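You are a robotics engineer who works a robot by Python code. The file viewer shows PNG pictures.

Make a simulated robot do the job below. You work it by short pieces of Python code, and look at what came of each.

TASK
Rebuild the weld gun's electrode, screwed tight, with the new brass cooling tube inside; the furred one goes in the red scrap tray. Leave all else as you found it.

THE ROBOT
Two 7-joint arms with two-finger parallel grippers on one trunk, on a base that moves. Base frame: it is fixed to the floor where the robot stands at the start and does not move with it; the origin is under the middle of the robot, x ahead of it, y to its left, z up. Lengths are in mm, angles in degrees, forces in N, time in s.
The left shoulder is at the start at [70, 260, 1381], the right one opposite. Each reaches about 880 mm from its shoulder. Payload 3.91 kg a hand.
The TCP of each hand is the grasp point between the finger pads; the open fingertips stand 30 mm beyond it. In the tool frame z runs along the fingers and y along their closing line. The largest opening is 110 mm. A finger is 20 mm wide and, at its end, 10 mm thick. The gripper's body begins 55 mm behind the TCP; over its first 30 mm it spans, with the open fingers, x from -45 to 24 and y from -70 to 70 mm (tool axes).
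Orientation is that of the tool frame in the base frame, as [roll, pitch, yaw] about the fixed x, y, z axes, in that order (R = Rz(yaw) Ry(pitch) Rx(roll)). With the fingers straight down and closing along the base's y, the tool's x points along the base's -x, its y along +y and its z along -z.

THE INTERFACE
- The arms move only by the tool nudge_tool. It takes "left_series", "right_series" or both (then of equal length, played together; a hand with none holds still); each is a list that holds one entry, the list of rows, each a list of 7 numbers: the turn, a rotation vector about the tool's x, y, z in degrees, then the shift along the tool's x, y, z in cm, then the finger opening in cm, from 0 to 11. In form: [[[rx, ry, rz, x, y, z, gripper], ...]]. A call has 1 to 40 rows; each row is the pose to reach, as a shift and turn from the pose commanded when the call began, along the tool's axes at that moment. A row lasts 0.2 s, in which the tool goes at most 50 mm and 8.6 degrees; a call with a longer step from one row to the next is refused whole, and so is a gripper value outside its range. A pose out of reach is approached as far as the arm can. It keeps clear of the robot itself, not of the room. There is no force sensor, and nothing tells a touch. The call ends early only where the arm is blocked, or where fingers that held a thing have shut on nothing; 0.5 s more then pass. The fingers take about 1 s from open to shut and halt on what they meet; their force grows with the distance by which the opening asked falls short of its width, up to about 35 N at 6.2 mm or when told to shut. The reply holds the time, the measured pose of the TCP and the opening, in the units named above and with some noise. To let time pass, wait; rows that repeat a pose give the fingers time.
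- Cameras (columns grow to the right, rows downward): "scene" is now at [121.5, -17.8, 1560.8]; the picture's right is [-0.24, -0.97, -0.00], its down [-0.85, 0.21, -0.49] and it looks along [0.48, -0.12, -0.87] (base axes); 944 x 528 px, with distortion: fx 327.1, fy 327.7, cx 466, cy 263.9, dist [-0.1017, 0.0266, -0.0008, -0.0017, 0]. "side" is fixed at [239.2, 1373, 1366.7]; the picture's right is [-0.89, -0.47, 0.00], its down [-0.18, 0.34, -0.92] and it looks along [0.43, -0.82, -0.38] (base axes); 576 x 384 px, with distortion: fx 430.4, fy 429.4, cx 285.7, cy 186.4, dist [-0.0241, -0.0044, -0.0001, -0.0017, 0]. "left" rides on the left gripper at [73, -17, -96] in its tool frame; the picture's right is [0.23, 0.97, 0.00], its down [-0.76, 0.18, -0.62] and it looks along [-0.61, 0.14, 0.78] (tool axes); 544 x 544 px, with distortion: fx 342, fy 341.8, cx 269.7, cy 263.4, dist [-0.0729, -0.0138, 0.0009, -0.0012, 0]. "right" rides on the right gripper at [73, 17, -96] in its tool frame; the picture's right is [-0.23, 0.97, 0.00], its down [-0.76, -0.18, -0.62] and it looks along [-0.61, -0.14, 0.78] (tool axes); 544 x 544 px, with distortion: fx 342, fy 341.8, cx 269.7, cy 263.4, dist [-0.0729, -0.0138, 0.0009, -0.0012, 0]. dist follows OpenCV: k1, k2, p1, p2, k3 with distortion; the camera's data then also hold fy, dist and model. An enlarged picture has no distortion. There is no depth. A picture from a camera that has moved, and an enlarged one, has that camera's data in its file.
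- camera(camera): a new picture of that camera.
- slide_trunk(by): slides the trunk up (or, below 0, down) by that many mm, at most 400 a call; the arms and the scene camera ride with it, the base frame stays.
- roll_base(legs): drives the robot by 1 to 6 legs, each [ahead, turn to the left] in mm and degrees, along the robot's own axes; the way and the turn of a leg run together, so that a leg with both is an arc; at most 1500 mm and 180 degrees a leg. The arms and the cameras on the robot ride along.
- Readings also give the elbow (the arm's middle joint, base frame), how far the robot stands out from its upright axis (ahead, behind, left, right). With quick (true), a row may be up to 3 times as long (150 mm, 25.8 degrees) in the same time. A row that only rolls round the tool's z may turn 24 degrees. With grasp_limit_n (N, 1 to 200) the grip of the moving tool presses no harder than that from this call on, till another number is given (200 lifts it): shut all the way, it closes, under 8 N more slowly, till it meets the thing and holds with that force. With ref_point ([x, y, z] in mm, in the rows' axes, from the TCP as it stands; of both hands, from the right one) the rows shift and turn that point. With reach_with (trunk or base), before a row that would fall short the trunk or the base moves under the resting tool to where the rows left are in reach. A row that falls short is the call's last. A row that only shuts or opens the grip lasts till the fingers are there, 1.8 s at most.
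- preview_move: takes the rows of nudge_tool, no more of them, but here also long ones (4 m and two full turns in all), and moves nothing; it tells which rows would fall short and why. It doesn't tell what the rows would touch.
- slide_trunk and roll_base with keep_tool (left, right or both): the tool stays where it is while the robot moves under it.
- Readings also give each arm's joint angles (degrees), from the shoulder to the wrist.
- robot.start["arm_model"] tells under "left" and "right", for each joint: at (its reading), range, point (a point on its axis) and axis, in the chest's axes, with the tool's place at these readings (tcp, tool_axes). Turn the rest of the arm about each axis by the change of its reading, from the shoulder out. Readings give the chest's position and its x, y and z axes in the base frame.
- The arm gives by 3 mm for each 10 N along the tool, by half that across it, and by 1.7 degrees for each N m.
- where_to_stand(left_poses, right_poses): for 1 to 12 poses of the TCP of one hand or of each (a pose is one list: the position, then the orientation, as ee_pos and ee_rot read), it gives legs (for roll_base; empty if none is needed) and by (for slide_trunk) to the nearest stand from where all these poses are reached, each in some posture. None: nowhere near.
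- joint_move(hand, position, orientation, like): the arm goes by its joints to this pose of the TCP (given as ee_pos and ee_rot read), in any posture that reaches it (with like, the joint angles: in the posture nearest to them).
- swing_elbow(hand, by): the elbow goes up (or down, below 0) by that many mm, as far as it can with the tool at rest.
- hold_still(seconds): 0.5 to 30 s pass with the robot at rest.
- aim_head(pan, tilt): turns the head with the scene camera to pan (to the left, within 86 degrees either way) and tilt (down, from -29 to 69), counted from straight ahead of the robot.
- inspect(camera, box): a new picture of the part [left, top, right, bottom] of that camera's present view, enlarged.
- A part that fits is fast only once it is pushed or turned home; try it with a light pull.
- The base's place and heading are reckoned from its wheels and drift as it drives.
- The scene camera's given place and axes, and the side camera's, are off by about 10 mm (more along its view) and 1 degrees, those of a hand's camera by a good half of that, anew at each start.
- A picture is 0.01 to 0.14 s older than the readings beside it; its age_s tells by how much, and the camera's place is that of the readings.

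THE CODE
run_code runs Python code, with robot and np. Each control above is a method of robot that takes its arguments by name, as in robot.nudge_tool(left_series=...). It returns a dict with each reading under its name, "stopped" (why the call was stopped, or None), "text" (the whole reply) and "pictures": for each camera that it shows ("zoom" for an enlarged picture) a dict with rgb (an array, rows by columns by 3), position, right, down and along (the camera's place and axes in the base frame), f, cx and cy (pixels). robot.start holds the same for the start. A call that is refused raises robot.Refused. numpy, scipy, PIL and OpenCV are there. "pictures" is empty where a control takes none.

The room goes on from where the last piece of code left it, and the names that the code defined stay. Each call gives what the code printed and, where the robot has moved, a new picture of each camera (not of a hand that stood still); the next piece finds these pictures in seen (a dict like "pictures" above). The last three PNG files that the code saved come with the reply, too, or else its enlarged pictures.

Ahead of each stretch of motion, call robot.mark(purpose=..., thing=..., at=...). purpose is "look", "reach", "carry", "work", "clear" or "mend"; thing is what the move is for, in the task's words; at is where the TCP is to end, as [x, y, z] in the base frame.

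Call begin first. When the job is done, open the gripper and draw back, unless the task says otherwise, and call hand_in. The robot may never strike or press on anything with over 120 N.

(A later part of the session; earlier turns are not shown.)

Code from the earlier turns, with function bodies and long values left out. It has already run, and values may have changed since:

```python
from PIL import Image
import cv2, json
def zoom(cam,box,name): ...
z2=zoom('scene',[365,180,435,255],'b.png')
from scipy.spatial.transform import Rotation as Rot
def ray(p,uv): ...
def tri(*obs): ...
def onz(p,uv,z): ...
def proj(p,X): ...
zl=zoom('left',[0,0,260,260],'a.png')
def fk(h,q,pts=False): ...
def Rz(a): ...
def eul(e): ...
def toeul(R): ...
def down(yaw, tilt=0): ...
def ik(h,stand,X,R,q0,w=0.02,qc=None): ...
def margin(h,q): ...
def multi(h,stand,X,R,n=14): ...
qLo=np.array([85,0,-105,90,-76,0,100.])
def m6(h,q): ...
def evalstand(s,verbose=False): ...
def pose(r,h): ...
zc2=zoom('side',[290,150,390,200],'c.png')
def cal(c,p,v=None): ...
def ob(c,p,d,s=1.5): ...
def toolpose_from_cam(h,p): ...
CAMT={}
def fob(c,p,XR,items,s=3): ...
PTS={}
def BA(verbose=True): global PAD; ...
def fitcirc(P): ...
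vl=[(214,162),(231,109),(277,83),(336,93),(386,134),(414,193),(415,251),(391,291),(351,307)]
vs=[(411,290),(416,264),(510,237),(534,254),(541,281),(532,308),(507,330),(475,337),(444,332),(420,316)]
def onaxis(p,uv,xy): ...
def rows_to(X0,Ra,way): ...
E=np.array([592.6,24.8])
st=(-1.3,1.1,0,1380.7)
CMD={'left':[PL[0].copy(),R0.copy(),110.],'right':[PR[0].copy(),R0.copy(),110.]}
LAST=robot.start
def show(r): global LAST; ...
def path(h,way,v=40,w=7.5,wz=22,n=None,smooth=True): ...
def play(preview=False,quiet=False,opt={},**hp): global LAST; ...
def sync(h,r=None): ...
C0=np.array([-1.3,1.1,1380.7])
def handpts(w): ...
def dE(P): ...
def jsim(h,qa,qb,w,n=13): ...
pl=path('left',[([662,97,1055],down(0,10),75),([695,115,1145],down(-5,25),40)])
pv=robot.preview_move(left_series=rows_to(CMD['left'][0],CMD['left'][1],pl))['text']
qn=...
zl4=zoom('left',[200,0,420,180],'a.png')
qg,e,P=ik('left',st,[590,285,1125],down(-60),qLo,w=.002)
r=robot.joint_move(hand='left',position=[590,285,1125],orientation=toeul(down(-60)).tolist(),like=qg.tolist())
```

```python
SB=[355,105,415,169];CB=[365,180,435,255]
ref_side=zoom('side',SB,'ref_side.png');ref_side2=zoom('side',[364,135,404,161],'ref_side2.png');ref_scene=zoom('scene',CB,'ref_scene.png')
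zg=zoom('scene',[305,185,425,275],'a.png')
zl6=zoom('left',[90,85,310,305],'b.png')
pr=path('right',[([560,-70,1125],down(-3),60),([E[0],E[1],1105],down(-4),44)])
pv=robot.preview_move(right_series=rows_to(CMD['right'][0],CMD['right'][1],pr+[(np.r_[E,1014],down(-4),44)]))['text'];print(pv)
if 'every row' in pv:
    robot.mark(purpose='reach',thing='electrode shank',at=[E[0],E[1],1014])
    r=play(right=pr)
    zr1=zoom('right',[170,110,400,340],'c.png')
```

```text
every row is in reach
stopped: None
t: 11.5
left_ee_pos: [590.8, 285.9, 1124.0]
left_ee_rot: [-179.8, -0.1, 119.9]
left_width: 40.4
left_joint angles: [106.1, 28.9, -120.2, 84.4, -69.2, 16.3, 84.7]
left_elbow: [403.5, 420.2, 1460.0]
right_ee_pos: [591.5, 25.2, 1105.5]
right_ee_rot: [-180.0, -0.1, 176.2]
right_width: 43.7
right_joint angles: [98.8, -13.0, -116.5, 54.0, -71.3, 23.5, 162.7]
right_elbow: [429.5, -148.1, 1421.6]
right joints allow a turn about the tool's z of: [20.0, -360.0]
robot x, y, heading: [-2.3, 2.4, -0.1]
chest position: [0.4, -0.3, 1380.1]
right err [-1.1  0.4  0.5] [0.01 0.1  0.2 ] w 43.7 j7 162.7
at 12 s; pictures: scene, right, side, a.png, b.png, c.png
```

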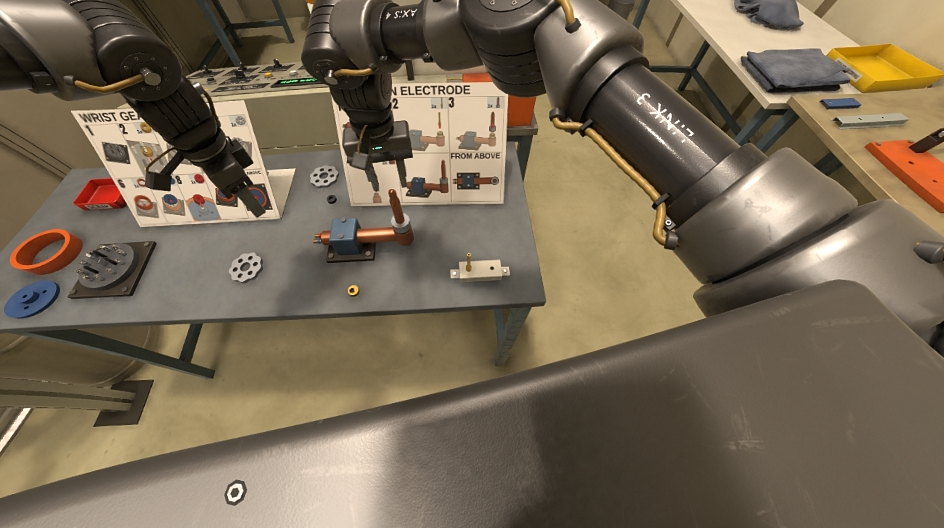

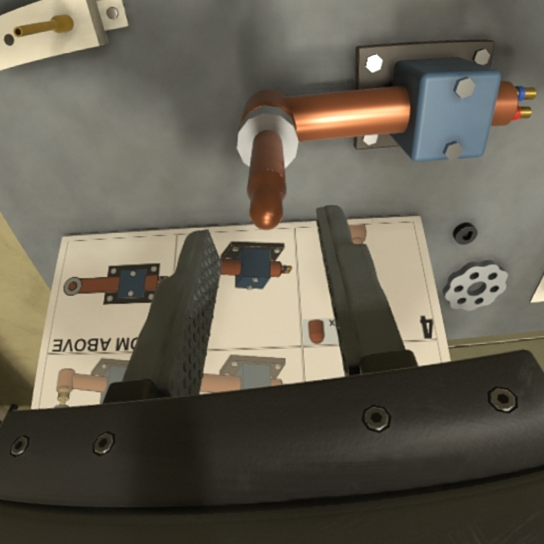

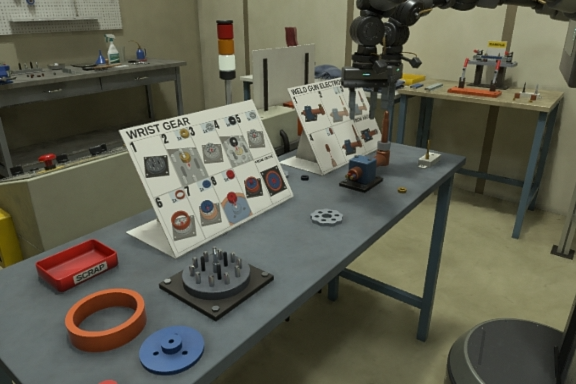

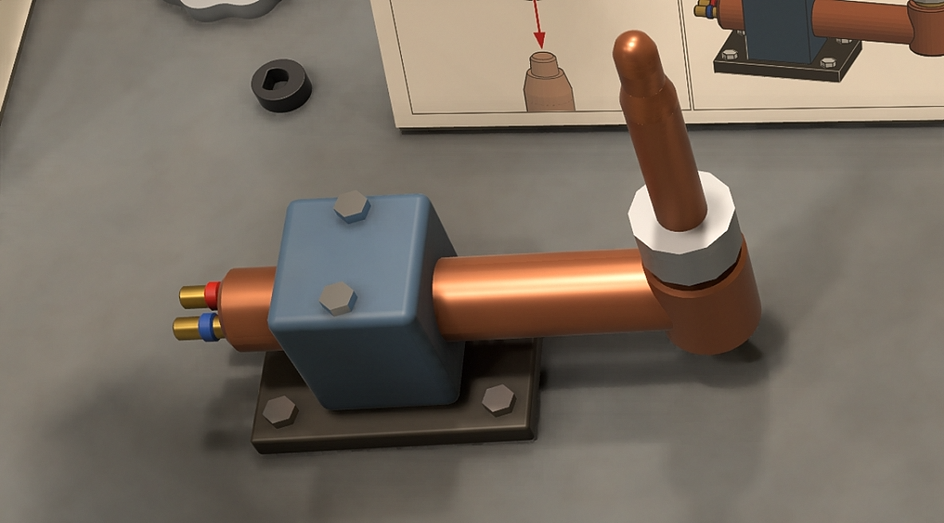

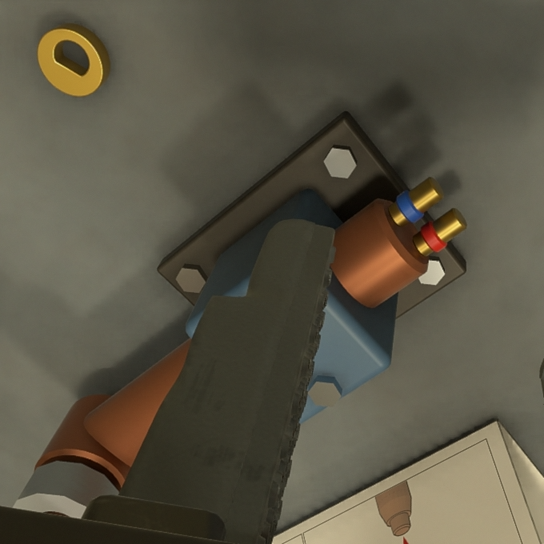

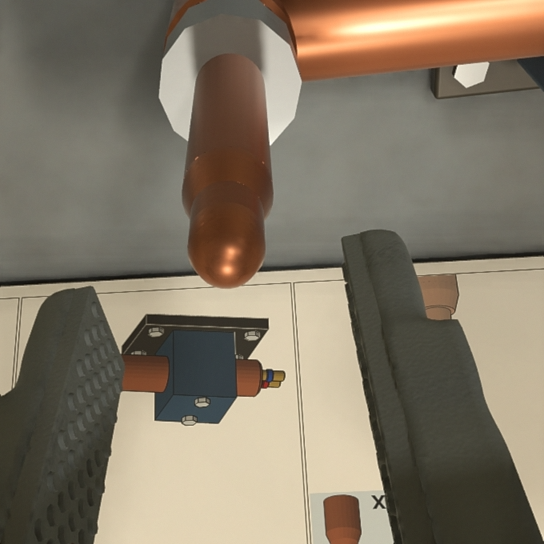

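```python
zr2=zoom('right',[345,30,515,200],'a.png')
zr3=zoom('right',[220,85,320,185],'b.png')
zr4=zoom('right',[0,0,135,135],'c.png')
```

```text
at 12 s; pictures: a.png, b.png, c.png
```

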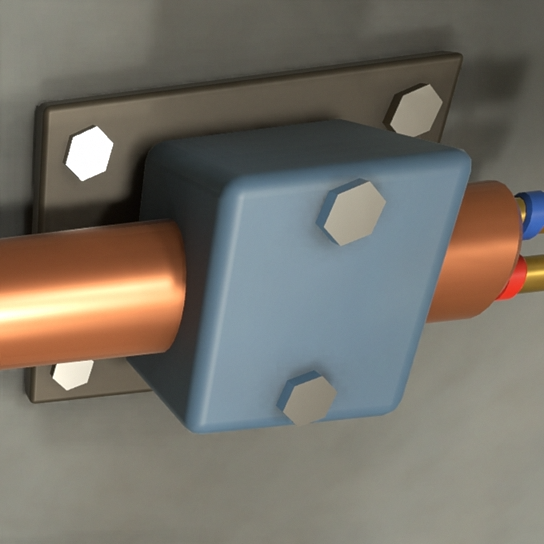

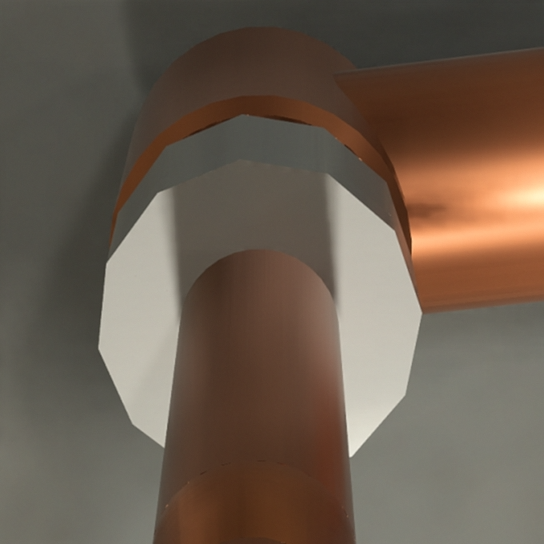

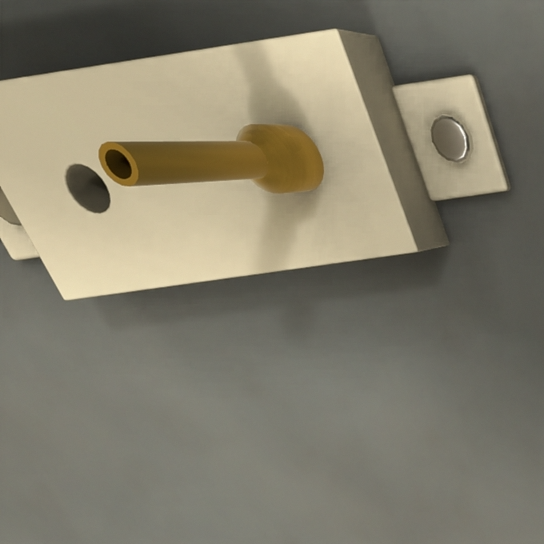

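```python
ob('right',zr2,dict(pNR=(90,153),pNL=(419,110),blueN=(355,214),blueF=(309,401)),3)
ob('right',zr4,dict(tube=(118,163),hole=(88,188),hNL=(337,29),hFL=(417,252),hFR=(65,299),bL=(448,138)),3)
ob('scene',zg,dict(pNR=(498,399),pNL=(279,410),blueN=(337,297),blueF=(351,204),black=(279,80),cardBL=(396,127),cardBLi=(413,113)),1.5)
ob('left',zl6,dict(gold=(71,62),pNL=(341,163),pNR=(190,280),cardBL=(497,422),cardBLi=(486,438)),2)
ob('left',zl4,dict(black=(421,238),cardBL=(329,108),cardBLi=(304,115)),2)
ob('side',zc2,dict(pNL=(422,253)))
BA(False)
vr=[(245,158),(327,172),(393,231),(422,313),(406,396),(352,458),(133,424),(98,348),(107,262),(160,191)]
for z in (957,958,959,960):
    print(z,fitcirc([onz(cal('left',zl),v,z) for v in vl])[:2],fitcirc([onz(cal('scene',z2),v,z) for v in vs])[:2],fitcirc([onz(cal('right',zr3),v,z) for v in vr])[:2])
print(toolpose_from_cam('right',zr3)[0],PTS['tube'],PTS['hole'],PTS['blueN'])
for uv in [(188,248),(266,248),(227,288),(182,195),(273,195)]: print(onaxis(cal('right',zr1),uv,E))
```

```text
scene [-0.37 -0.17 -0.23  0.46 -1.18 -6.59]
side [-0.19 -0.2  -0.02 -1.02 -2.92  9.16]
left [-0.44  0.17 -0.05 -0.04  4.08  0.62]
right [ 0.1   0.29 -0.3   0.8  -8.47  0.01]
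pad [ 9.65 29.27]
[('right', [-2.7, 0.4]), ('right', [-0.3, 1.6]), ('right', [0.4, -0.2]), ('right', [-0.0, -1.1]), ('left', [2.5, 2.6]), ('left', [2.4, -0.1]), ('left', [-0.1, -0.9]), ('left', [-3.2, -1.8]), ('scene', [0.5, 1.5]), ('scene', [1.4, 1.2]), ('scene', [2.1, 1.2]), ('side', [11.3, 0.3]), ('side', [-0.2, 1.7])]
957 (array([592.7,  24.2]), np.float64(22.032408436696944)) (array([595.52,  24.56]), np.float64(21.953008835033813)) (array([592.83,  23.24]), np.float64(21.90603184126253))
958 (array([592.47,  24.51]), np.float64(21.886944409133598)) (array([594.74,  24.49]), np.float64(21.91702762572589)) (array([592.5 ,  23.34]), np.float64(21.81453722632725))
959 (array([592.24,  24.82]), np.float64(21.74148038158146)) (array([593.96,  24.42]), np.float64(21.881046416397027)) (array([592.17,  23.45]), np.float64(21.723042611385054))
960 (array([592.01,  25.13]), np.float64(21.596016354025938)) (array([593.18,  24.35]), np.float64(21.845065207073766)) (array([591.84,  23.55]), np.float64(21.63154799644392))
[ 591.22   23.68 1105.89] [ 471.58 -108.23  950.81] [ 461.79 -163.15  882.59] [594.   166.68 945.65]
(np.float64(1055.6), np.float64(-9.58))
(np.float64(1054.5), np.float64(6.49))
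(np.float64(1068.9), np.float64(-1.45))
(np.float64(1032.9), np.float64(-12.03))
(np.float64(1031.3), np.float64(8.85))
at 12 s; pictures: none, as the robot has not moved
```

```python
G=np.array([E[0]+0.5,E[1]-0.3,1017])
r=play(right=path('right',[(G+[0,0,20],down(-4),36,35),(G,down(-4),30,12)]),quiet=True)
zr5=zoom('right',[170,110,400,340],'a.png')
zs5=zoom('side',[350,85,420,165],'b.png')
```

```text
right err [-0.6  0.4 -0.8] [-0.09  0.11  0.  ] w 30.0 j7 159.9
at 14 s; pictures: scene, right, side, a.png, b.png
```

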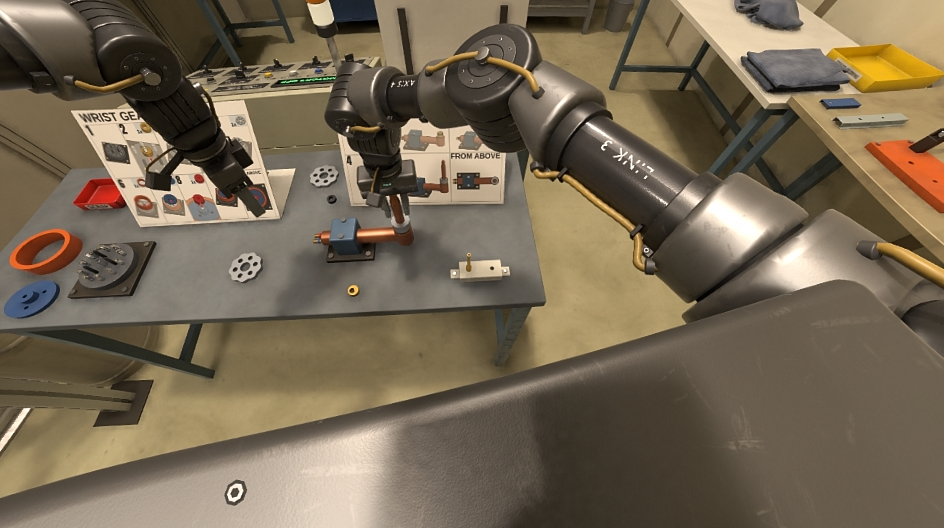

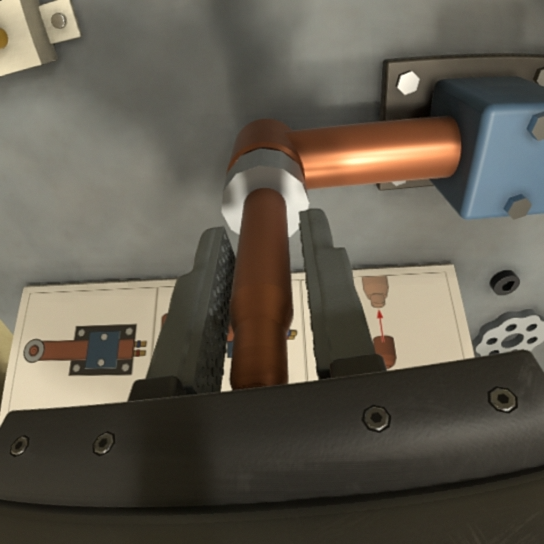

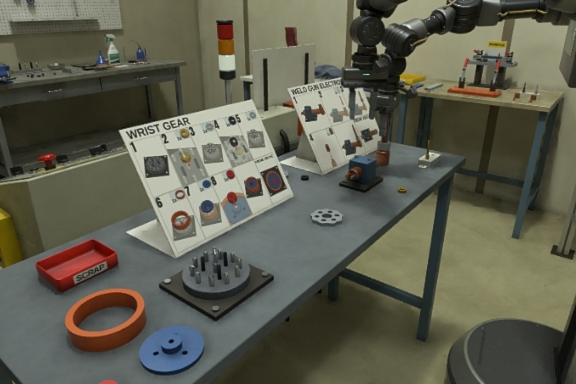

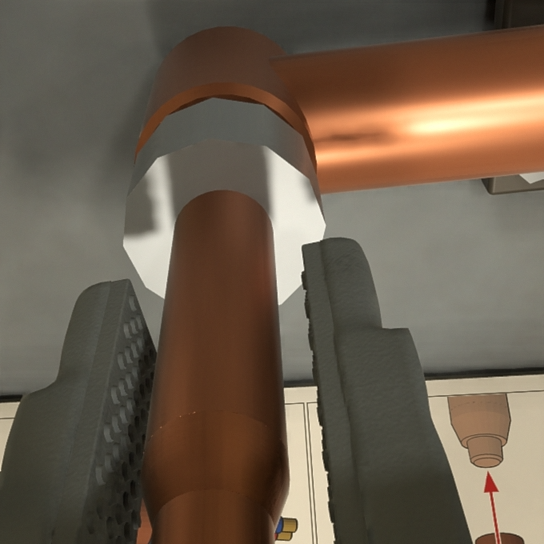

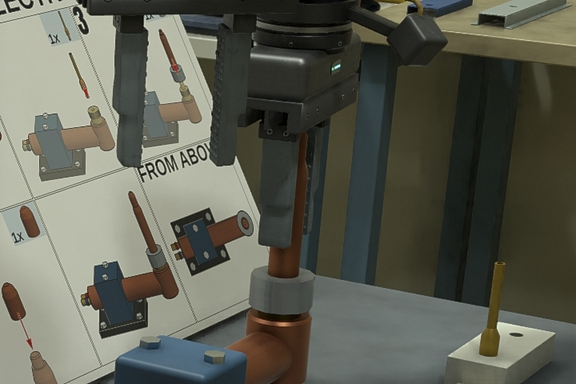

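```python
def intool(h,p):
    q={k:v for k,v in p.items()};q['position']=CAMT[h][0];q['right'],q['down'],q['along']=CAMT[h][1].T
    return cal(h,q)
v5=[(213,140),(267,146),(308,180),(326,231),(123,243),(129,193),(163,156),(146,287)]
for z in (54,56,58,60): print(z,fitcirc([onz(intool('right',zr5),v,z) for v in v5]))
for uv in [(171,240),(275,240),(149,420),(286,420)]: print(onaxis(intool('right',zr5),uv,np.zeros(2)))
NB=[205,125,325,245]
n0=zoom('right',NB,'a.png')
s0=zoom('side',[364,135,404,161],'b.png')
```

```text
54 (array([ 0.82, -0.58]), np.float64(21.113450853013717), array([-0.21,  0.25, -0.16,  0.06, -0.01,  0.13, -0.03, -0.04]))
56 (array([-0.27, -0.85]), np.float64(21.40584908413666), array([-0.21,  0.26, -0.16,  0.06, -0.01,  0.13, -0.03, -0.04]))
58 (array([-1.35, -1.13]), np.float64(21.698247315259607), array([-0.22,  0.26, -0.16,  0.06, -0.01,  0.13, -0.03, -0.04]))
60 (array([-2.44, -1.4 ]), np.float64(21.99064554638255), array([-0.22,  0.26, -0.16,  0.06, -0.01,  0.13, -0.03, -0.04]))
(np.float64(50.4), np.float64(11.55))
(np.float64(51.8), np.float64(-9.85))
(np.float64(-3.5), np.float64(11.47))
(np.float64(-2.6), np.float64(-9.27))
at 14 s; pictures: a.png, b.png
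```

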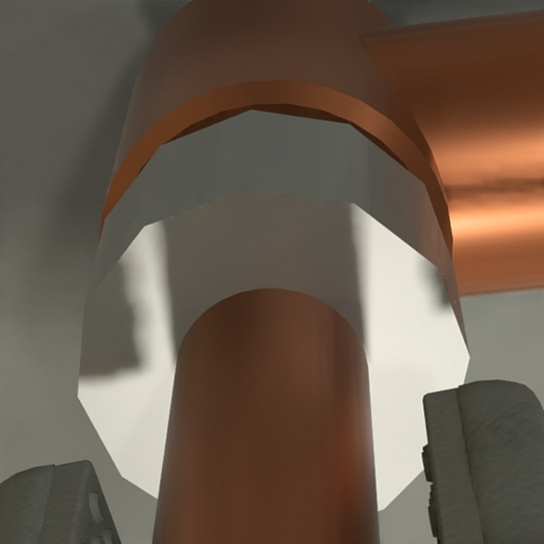

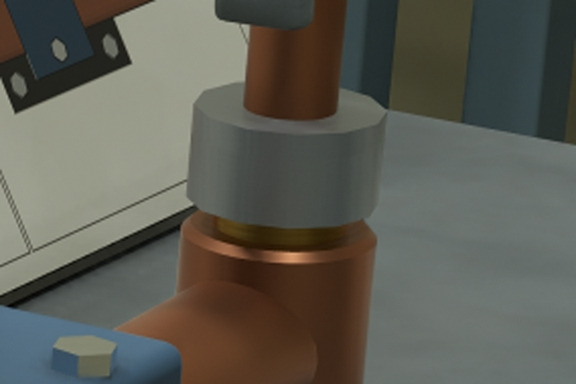

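```python
G=G+[0.8,-0.9,0]
r=play(right=[(G,down(-4),25),(G,down(-4),0)],quiet=True)
n1=zoom('right',NB,'a.png')
def spin(X0,y0,y1,dz,g,step=21):
    n=int(np.ceil(abs(y1-y0)/step));return [(np.array(X0)+[0,0,dz*i/n],y0+(y1-y0)*i/n,g) for i in range(1,n+1)]
YAW=-4.
def playspin(seq,opt={}):
    global YAW,LAST
    X0,Ra,_=CMD['right']
    rows=[[0.,0.,float(-(y-YAW))]+list(Ra.T@(np.array(X)-X0)/10)+[g/10] for X,y,g in seq]
    r=robot.nudge_tool(right_series=[rows],**opt);LAST=r
    YAW=seq[-1][1];CMD['right']=[np.array(seq[-1][0],float),down(YAW),seq[-1][2]]
    if r['stopped']: show(r)
    X,R=pose(r,'right');print('pos',X,'err',(X-CMD['right'][0]).round(1),Rot.from_matrix(R@CMD['right'][1].T).as_rotvec(degrees=True).round(2),'w',r['right_width'],r['right_joint angles'])
    return r
robot.mark(purpose='work',thing='electrode shank',at=(G+[0,0,2]).tolist())
r=playspin(spin(G,-4,101,0.7,0,step=15))
n2=zoom('right',NB,'b.png');s1=zoom('side',[364,135,404,161],'c.png')
```

```text
right err [-0.7  0.9 -1.3] [ 0.01  0.1  -0.  ] w 20.6 j7 159.7
pos [ 591.1   27.5 1017.7] err [-2.8  3.9  0. ] [-0.1  -0.02  0.4 ] w 20.0 [91.2, -15.9, -127.0, 49.9, -60.5, 24.0, 60.4]
at 16 s; pictures: scene, right, side, a.png, b.png, c.png
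```

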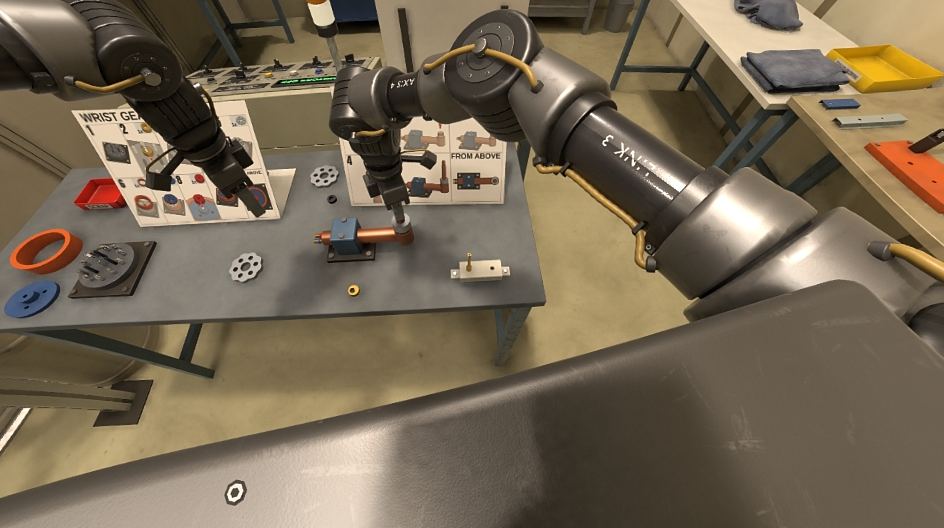

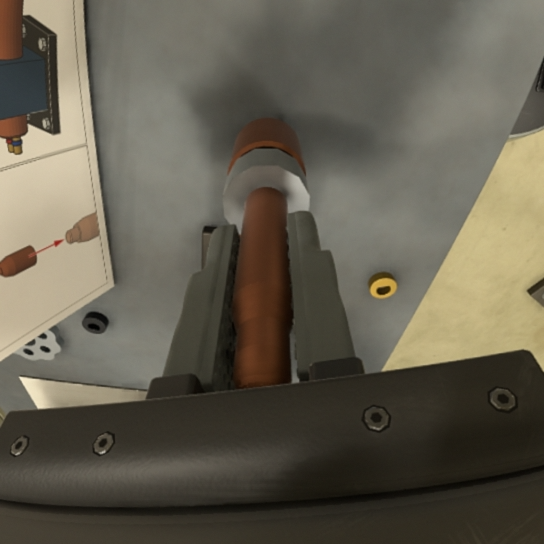

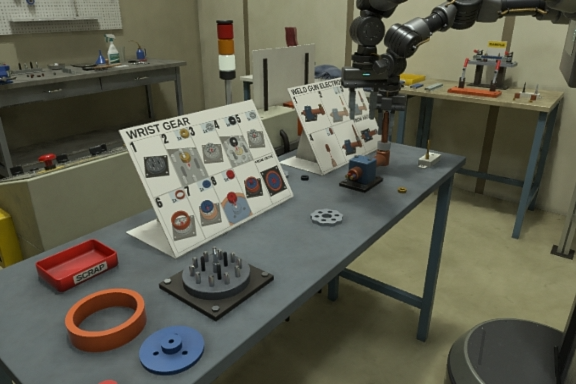

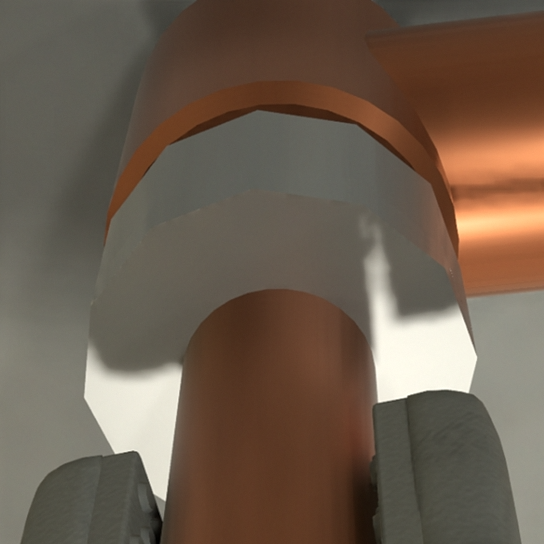

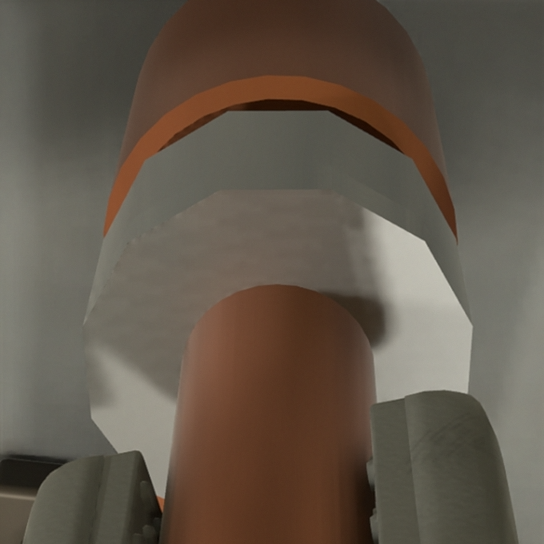

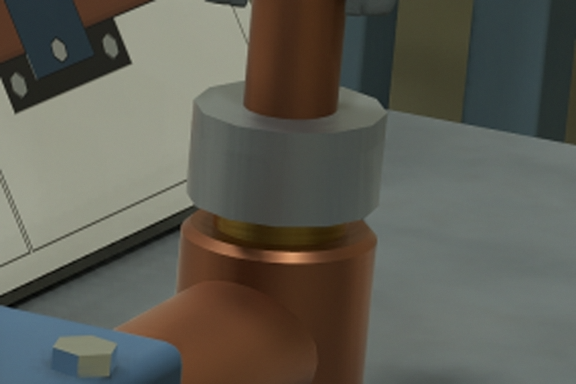

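```python
print(r['text'])
print(toolpose_from_cam('right',n0)[0],toolpose_from_cam('right',n1)[0],toolpose_from_cam('right',n2)[0])
c1=zoom('scene',CB,'c.png')
def stack(ims,name,sc=2,gain=1):
    A=np.concatenate(ims,1);A=cv2.resize(A,None,fx=sc,fy=sc,interpolation=cv2.INTER_CUBIC);Image.fromarray(np.clip(A*float(gain),0,255).astype(np.uint8)).save(name)
stack([p['rgb'][60:290,160:410] for p in (ref_side2,s0,s1)],'a.png',2,1.5)
stack([p['rgb'][210:410,390:590] for p in (ref_scene,c1)],'b.png',3)
```

```text
t: 16.0
left_ee_pos: [590.4, 287.3, 1124.5]
left_ee_rot: [-179.8, 0.0, 119.9]
left_width: 40.4
left_joint angles: [106.0, 28.9, -120.2, 84.4, -69.2, 16.2, 84.7]
left_elbow: [403.1, 420.4, 1461.7]
right_ee_pos: [591.1, 27.5, 1017.7]
right_ee_rot: [-180.0, -0.1, -78.6]
right_width: 20.0
right_joint angles: [91.2, -15.9, -127.0, 49.9, -60.5, 24.0, 60.4]
right_elbow: [427.4, -134.1, 1370.9]
right joints allow a turn about the tool's z of: [140.0, -250.0]
trunk travel left (down, up): [-891.0, 49.0]
robot x, y, heading: [-2.3, 2.4, -0.1]
stands out: [651.0, 284.0, 504.0, 329.0]
chest position: [-0.3, 1.6, 1380.2]
chest axes: [[1.0, 0.0001, 0.0], [-0.0001, 1.0, -0.0009], [0.0, 0.0009, 1.0]]
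head pan, tilt: [-13.8, 60.6]
[ 592.48   25.29 1016.48] [ 592.63   25.5  1015.36] [ 590.19   25.42 1017.02]
at 16 s; pictures: c.png, a.png, b.png
```

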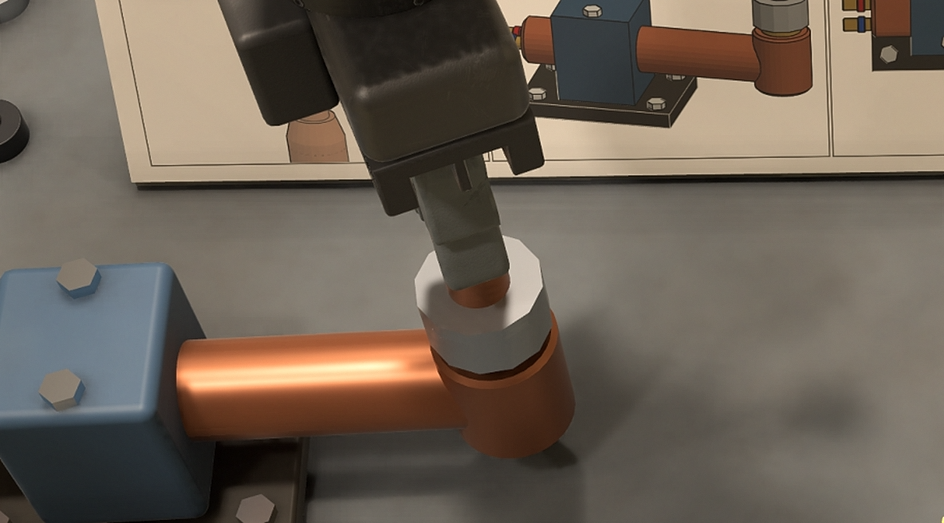

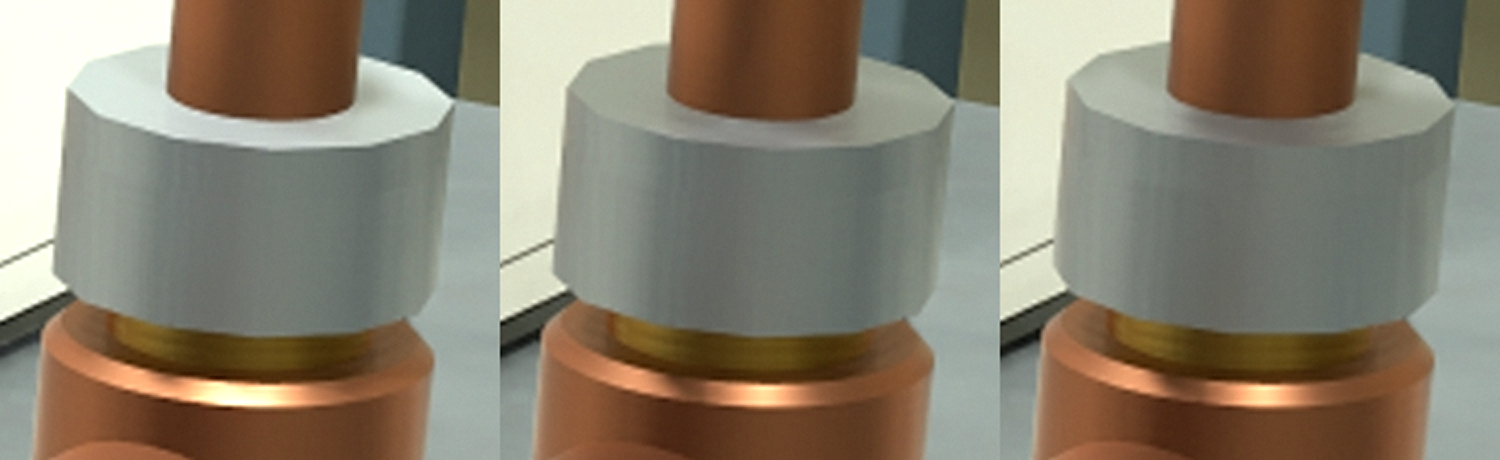

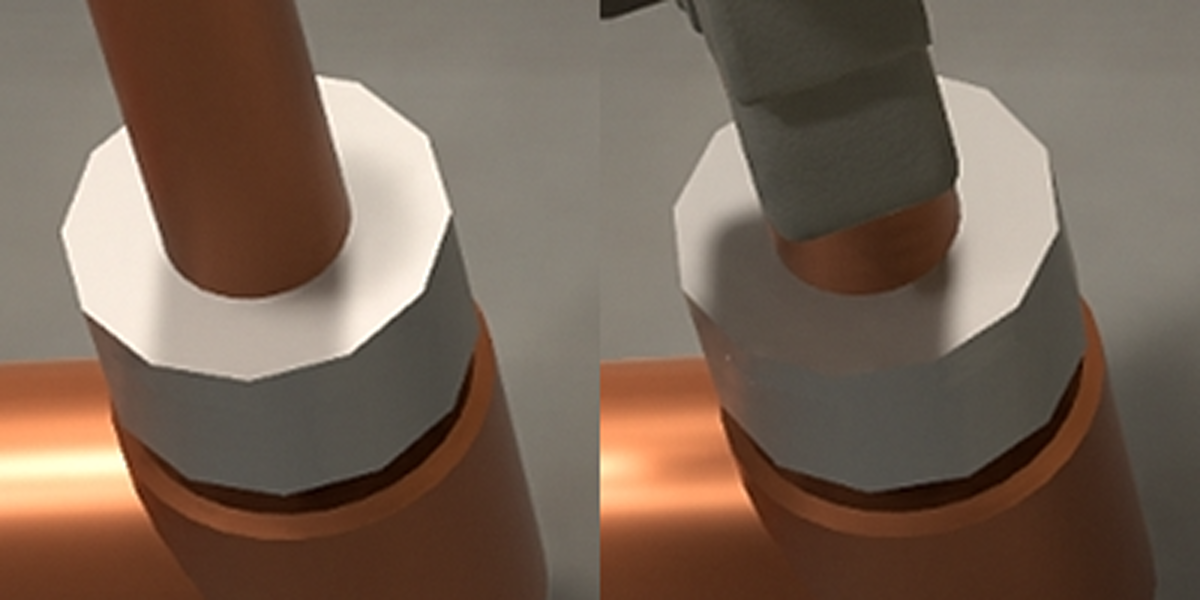

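```python
G2=np.array([592.3,25.0,1017.7])
seq=spin(G2,101,320,1.0,0,step=20)
seq=[(G2,106,0)]+seq
r=playspin(seq)
print(r['chest position'],r['left_ee_pos'],r['right joints allow a turn about the tool\'s z of'])
n3=zoom('right',NB,'b.png');s2=zoom('side',[364,135,404,161],'c.png');print(toolpose_from_cam('right',n3)[0])
stack([p['rgb'][60:290,160:410] for p in (s0,s1,s2)],'a.png',2,1.5)
```

```text
pos [ 592.4   25.  1017.6] err [ 0.1  0.  -1.1] [-0.01  0.14  0.  ] w 20.0 [92.9, -16.3, -131.4, 52.1, -55.9, 26.8, -154.3]
[1.0, 0.4, 1381.6] [590.0, 285.9, 1124.1] [350.0, -30.0]
[ 592.09   22.92 1018.16]
at 19 s; pictures: scene, right, side, b.png, c.png, a.png
```

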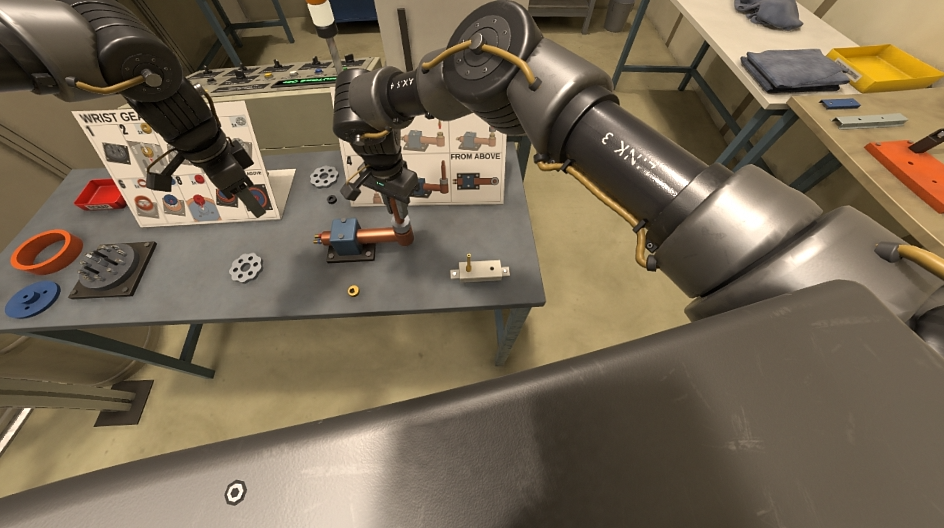

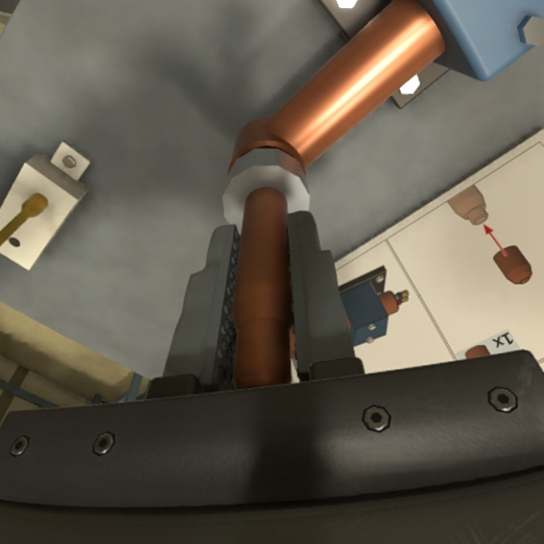

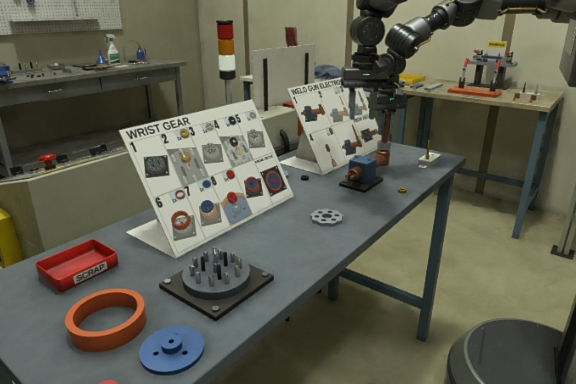

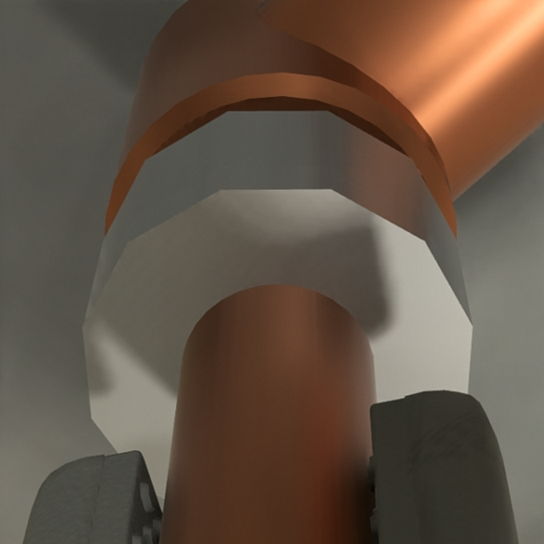

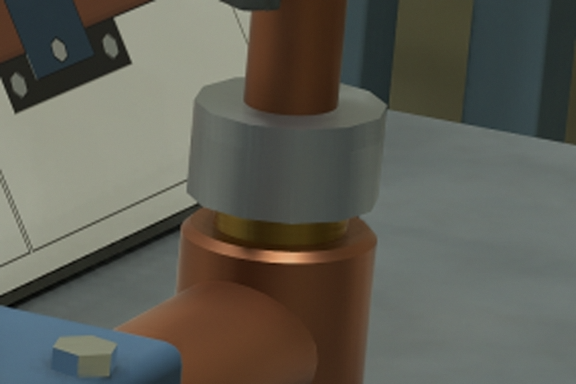

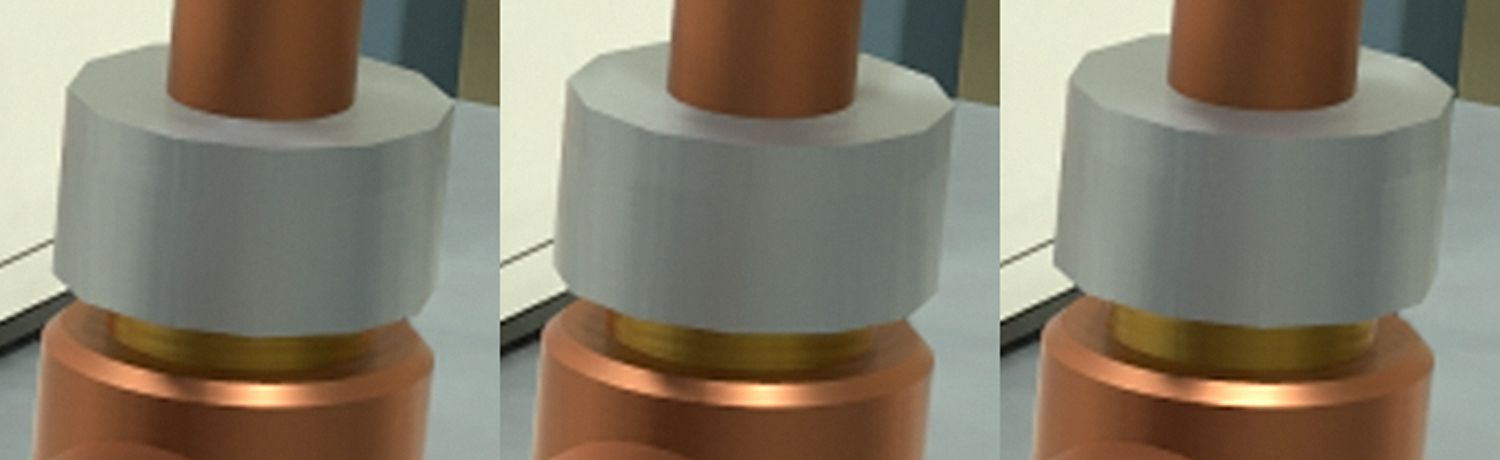

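```python
r=playspin([(np.array([592.3,24.8,1021.0]),328,0)])
s3=zoom('side',[364,135,404,161],'c.png')
stack([p['rgb'][60:290,160:410] for p in (s0,s2,s3)],'c.png',2,1.5)
```

```text
pos [ 592.5   25.1 1017.7] err [ 0.2  0.3 -3.3] [ 0.14  0.03 -0.1 ] w 20.0 [93.8, -16.5, -133.4, 53.5, -53.6, 27.9, -160.1]
at 19 s; pictures: scene, right, side, c.png
```

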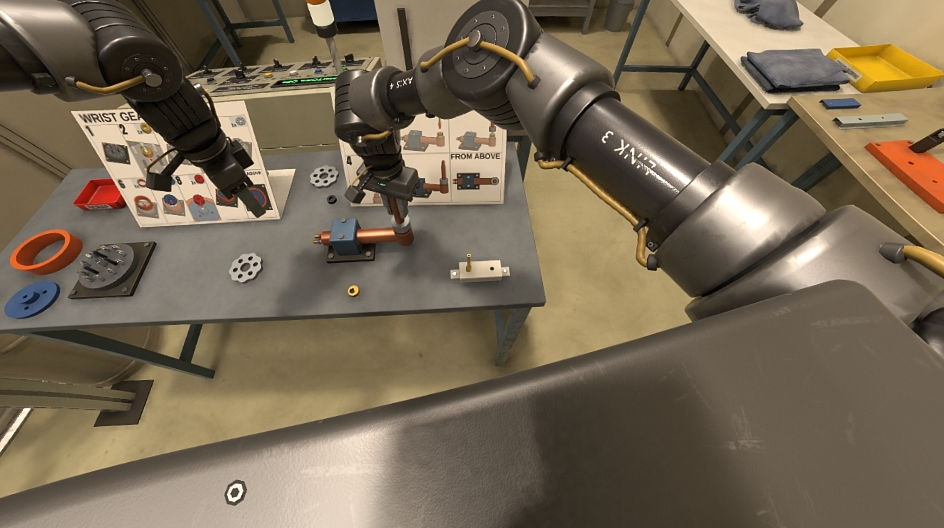

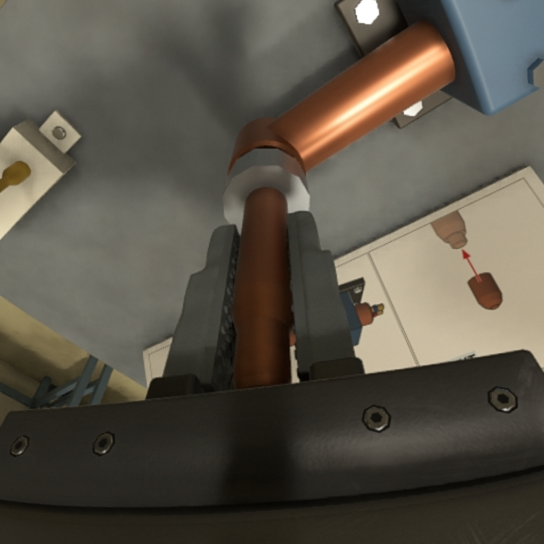

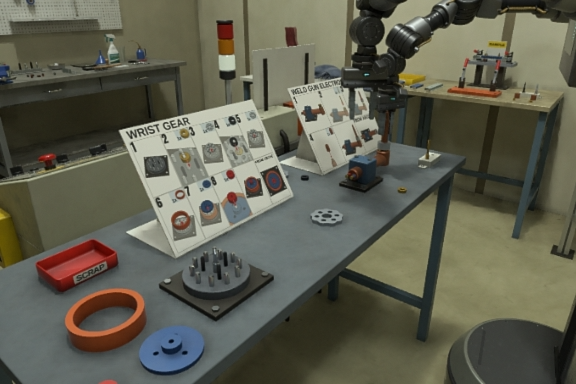

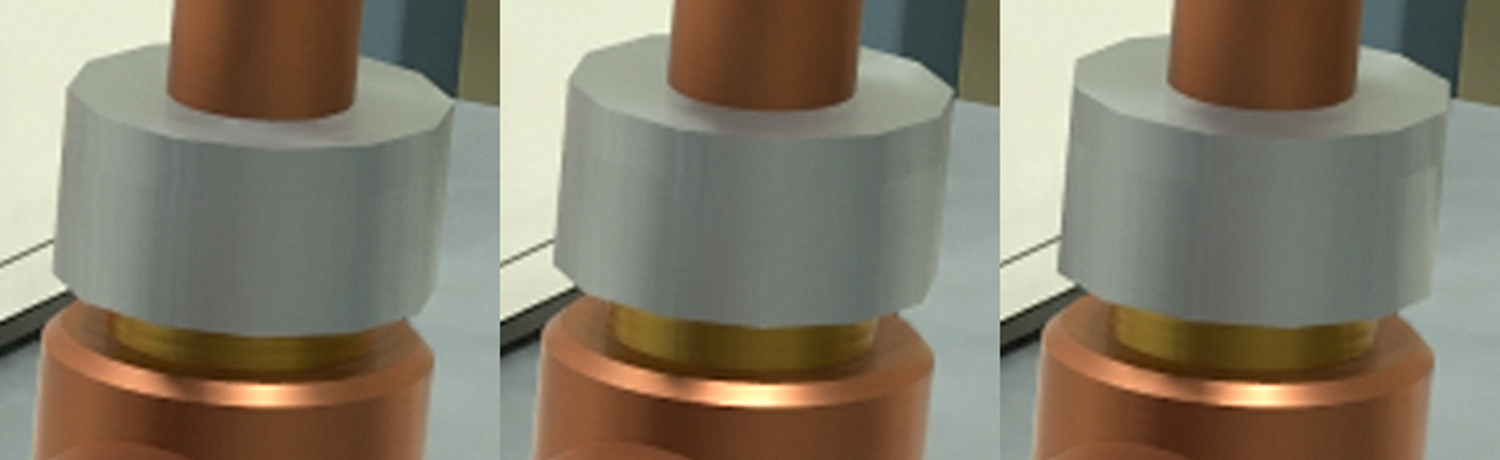

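```python
G3=np.array([592.4,24.8,1018.0])
seq=[(G3,328,16),(G3,328,30)]+spin(G3,328,4,0,30,step=23.5)+[(G3,4,0)]
r=playspin(seq)
n4=zoom('right',NB,'a.png')
zc=r['right_ee_pos'][2]
y=4;z=1018.
for k in range(3):
    dz=3.2 if k==0 else 0.45
    r=playspin(spin([G3[0],G3[1],z],y,y+108,dz,0,step=22));y+=108;z+=dz
    zz=(r['right_ee_pos'][2]+toolpose_from_cam('right',robot.camera(camera='right')['pictures']['right'])[0][2])/2
    print('gap',z-zz)
    if r['stopped'] or z-zz<1.3: break
n5=zoom('right',NB,'b.png');s4=zoom('side',[364,135,404,161],'c.png')
stack([p['rgb'][60:290,160:410] for p in (s0,s3,s4)],'c.png',2,1.5)
```

```text
pos [ 591.9   25.9 1017.2] err [-0.5  1.1 -0.8] [-0.1  -0.01 -0.2 ] w 20.0 [85.2, -15.2, -110.1, 40.5, -74.1, 11.1, 144.2]
pos [ 591.7   26.7 1017.6] err [-0.7  1.9 -3.6] [-0.09 -0.04 -0.  ] w 20.0 [91.2, -15.5, -126.0, 50.3, -61.2, 23.1, 49.4]
gap 2.704380092715155
pos [ 591.8   25.1 1018.2] err [-0.6  0.3 -3.5] [-0.08 -0.06  0.1 ] w 20.0 [90.9, -15.4, -124.6, 49.8, -62.5, 22.3, -59.6]
gap 2.5323803075710885
pos [ 592.5   26.6 1018.8] err [ 0.1  1.8 -3.3] [0.05 0.08 0.  ] w 20.0 [94.2, -16.6, -133.8, 53.7, -53.2, 28.4, -159.7]
gap 2.590301488352111
at 28 s; pictures: scene, side, a.png, b.png, c.png
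```

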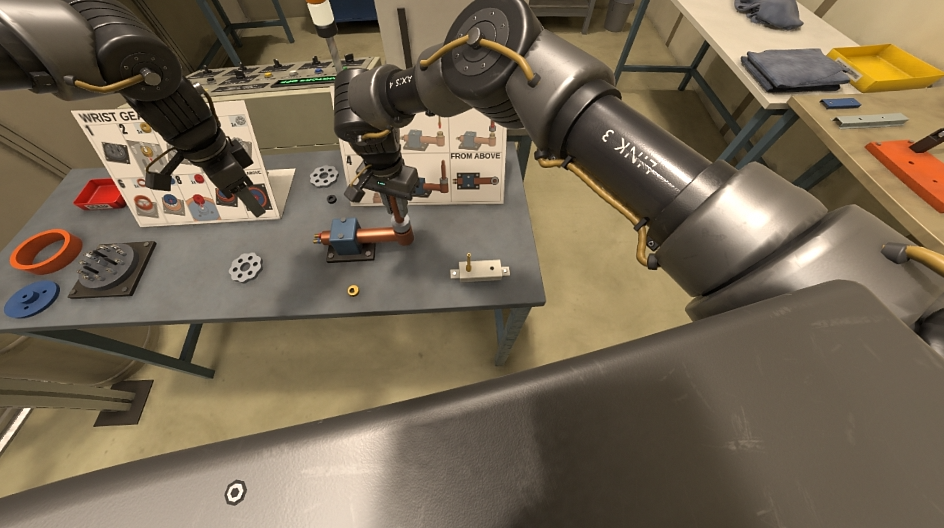

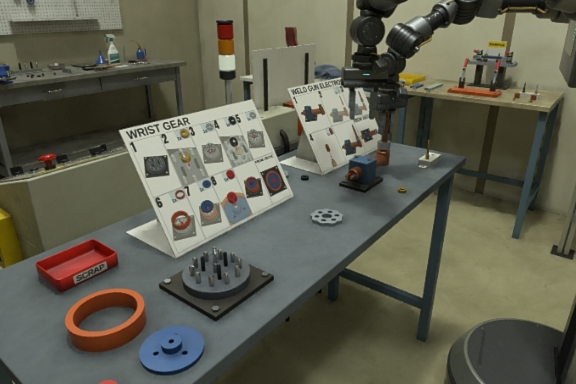

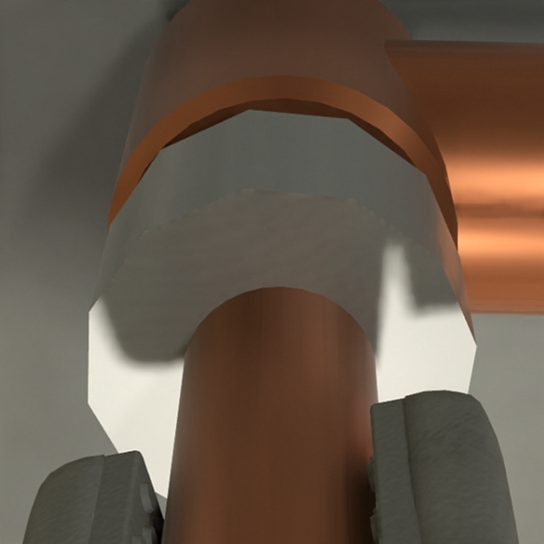

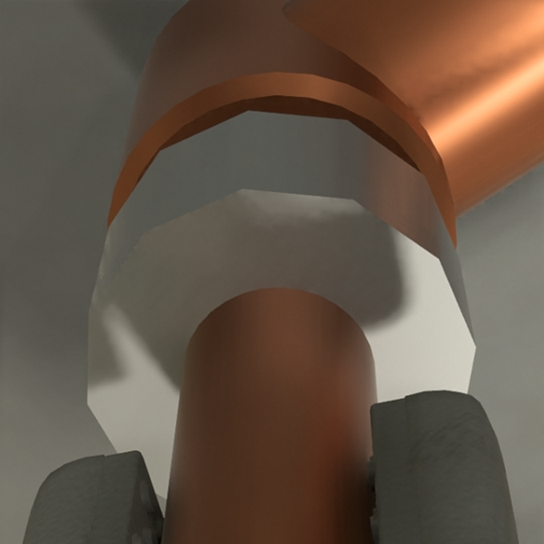

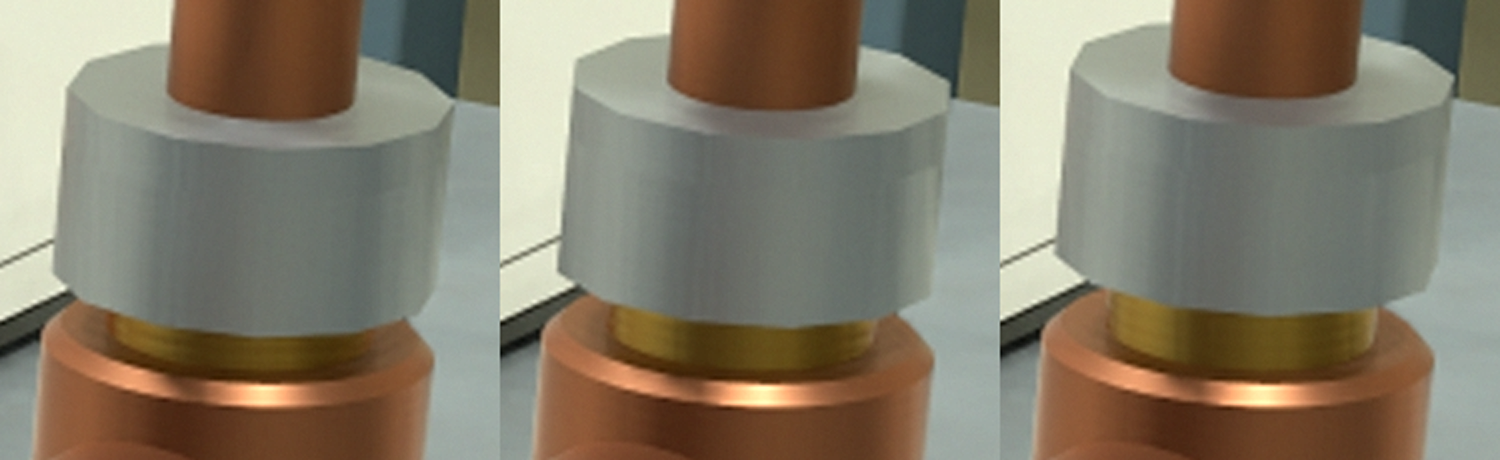

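```python
G3=np.array([592.2,25.0,1019.3])
seq=[(G3,328,16),(G3,328,30)]+spin(G3,328,4,0,30,step=23.5)+[(G3,4,0)]
r=playspin(seq)
n6=zoom('right',NB,'a.png')
y=4;z=1019.3
for k in range(3):
    dz=3.2 if k==0 else 0.45
    r=playspin(spin([G3[0],G3[1],z],y,y+108,dz,0,step=22));y+=108;z+=dz
    zz=(r['right_ee_pos'][2]+toolpose_from_cam('right',robot.camera(camera='right')['pictures']['right'])[0][2])/2
    print('gap',z-zz)
    if r['stopped'] or z-zz<1.5: break
n7=zoom('right',NB,'b.png');s5=zoom('side',[364,135,404,161],'c.png')
stack([p['rgb'][60:290,160:410] for p in (s0,s4,s5)],'c.png',2,1.5)
```

```text
pos [ 591.1   25.1 1019.6] err [-1.1  0.1  0.3] [ 0.  -0.  -0.1] w 20.2 [85.1, -14.6, -107.9, 41.1, -75.4, 9.3, 143.7]
pos [ 592.5   25.5 1020.1] err [ 0.3  0.5 -2.4] [ 0.04 -0.09  0.1 ] w 20.2 [91.4, -15.4, -125.4, 50.3, -61.8, 23.0, 49.0]
gap 2.2183676049394307
pos [ 591.6   26.8 1019.7] err [-0.6  1.8 -3.2] [ 0.06 -0.08  0.  ] w 20.2 [92.1, -15.8, -127.7, 51.2, -59.6, 24.6, -57.0]
gap 2.6523784420337506
pos [ 591.2   25.4 1020.7] err [-1.   0.4 -2.7] [0.05 0.08 0.  ] w 20.2 [94.6, -16.6, -134.0, 54.3, -52.9, 28.4, -159.2]
gap 2.330321319231757
at 37 s; pictures: scene, side, a.png, b.png, c.png
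```

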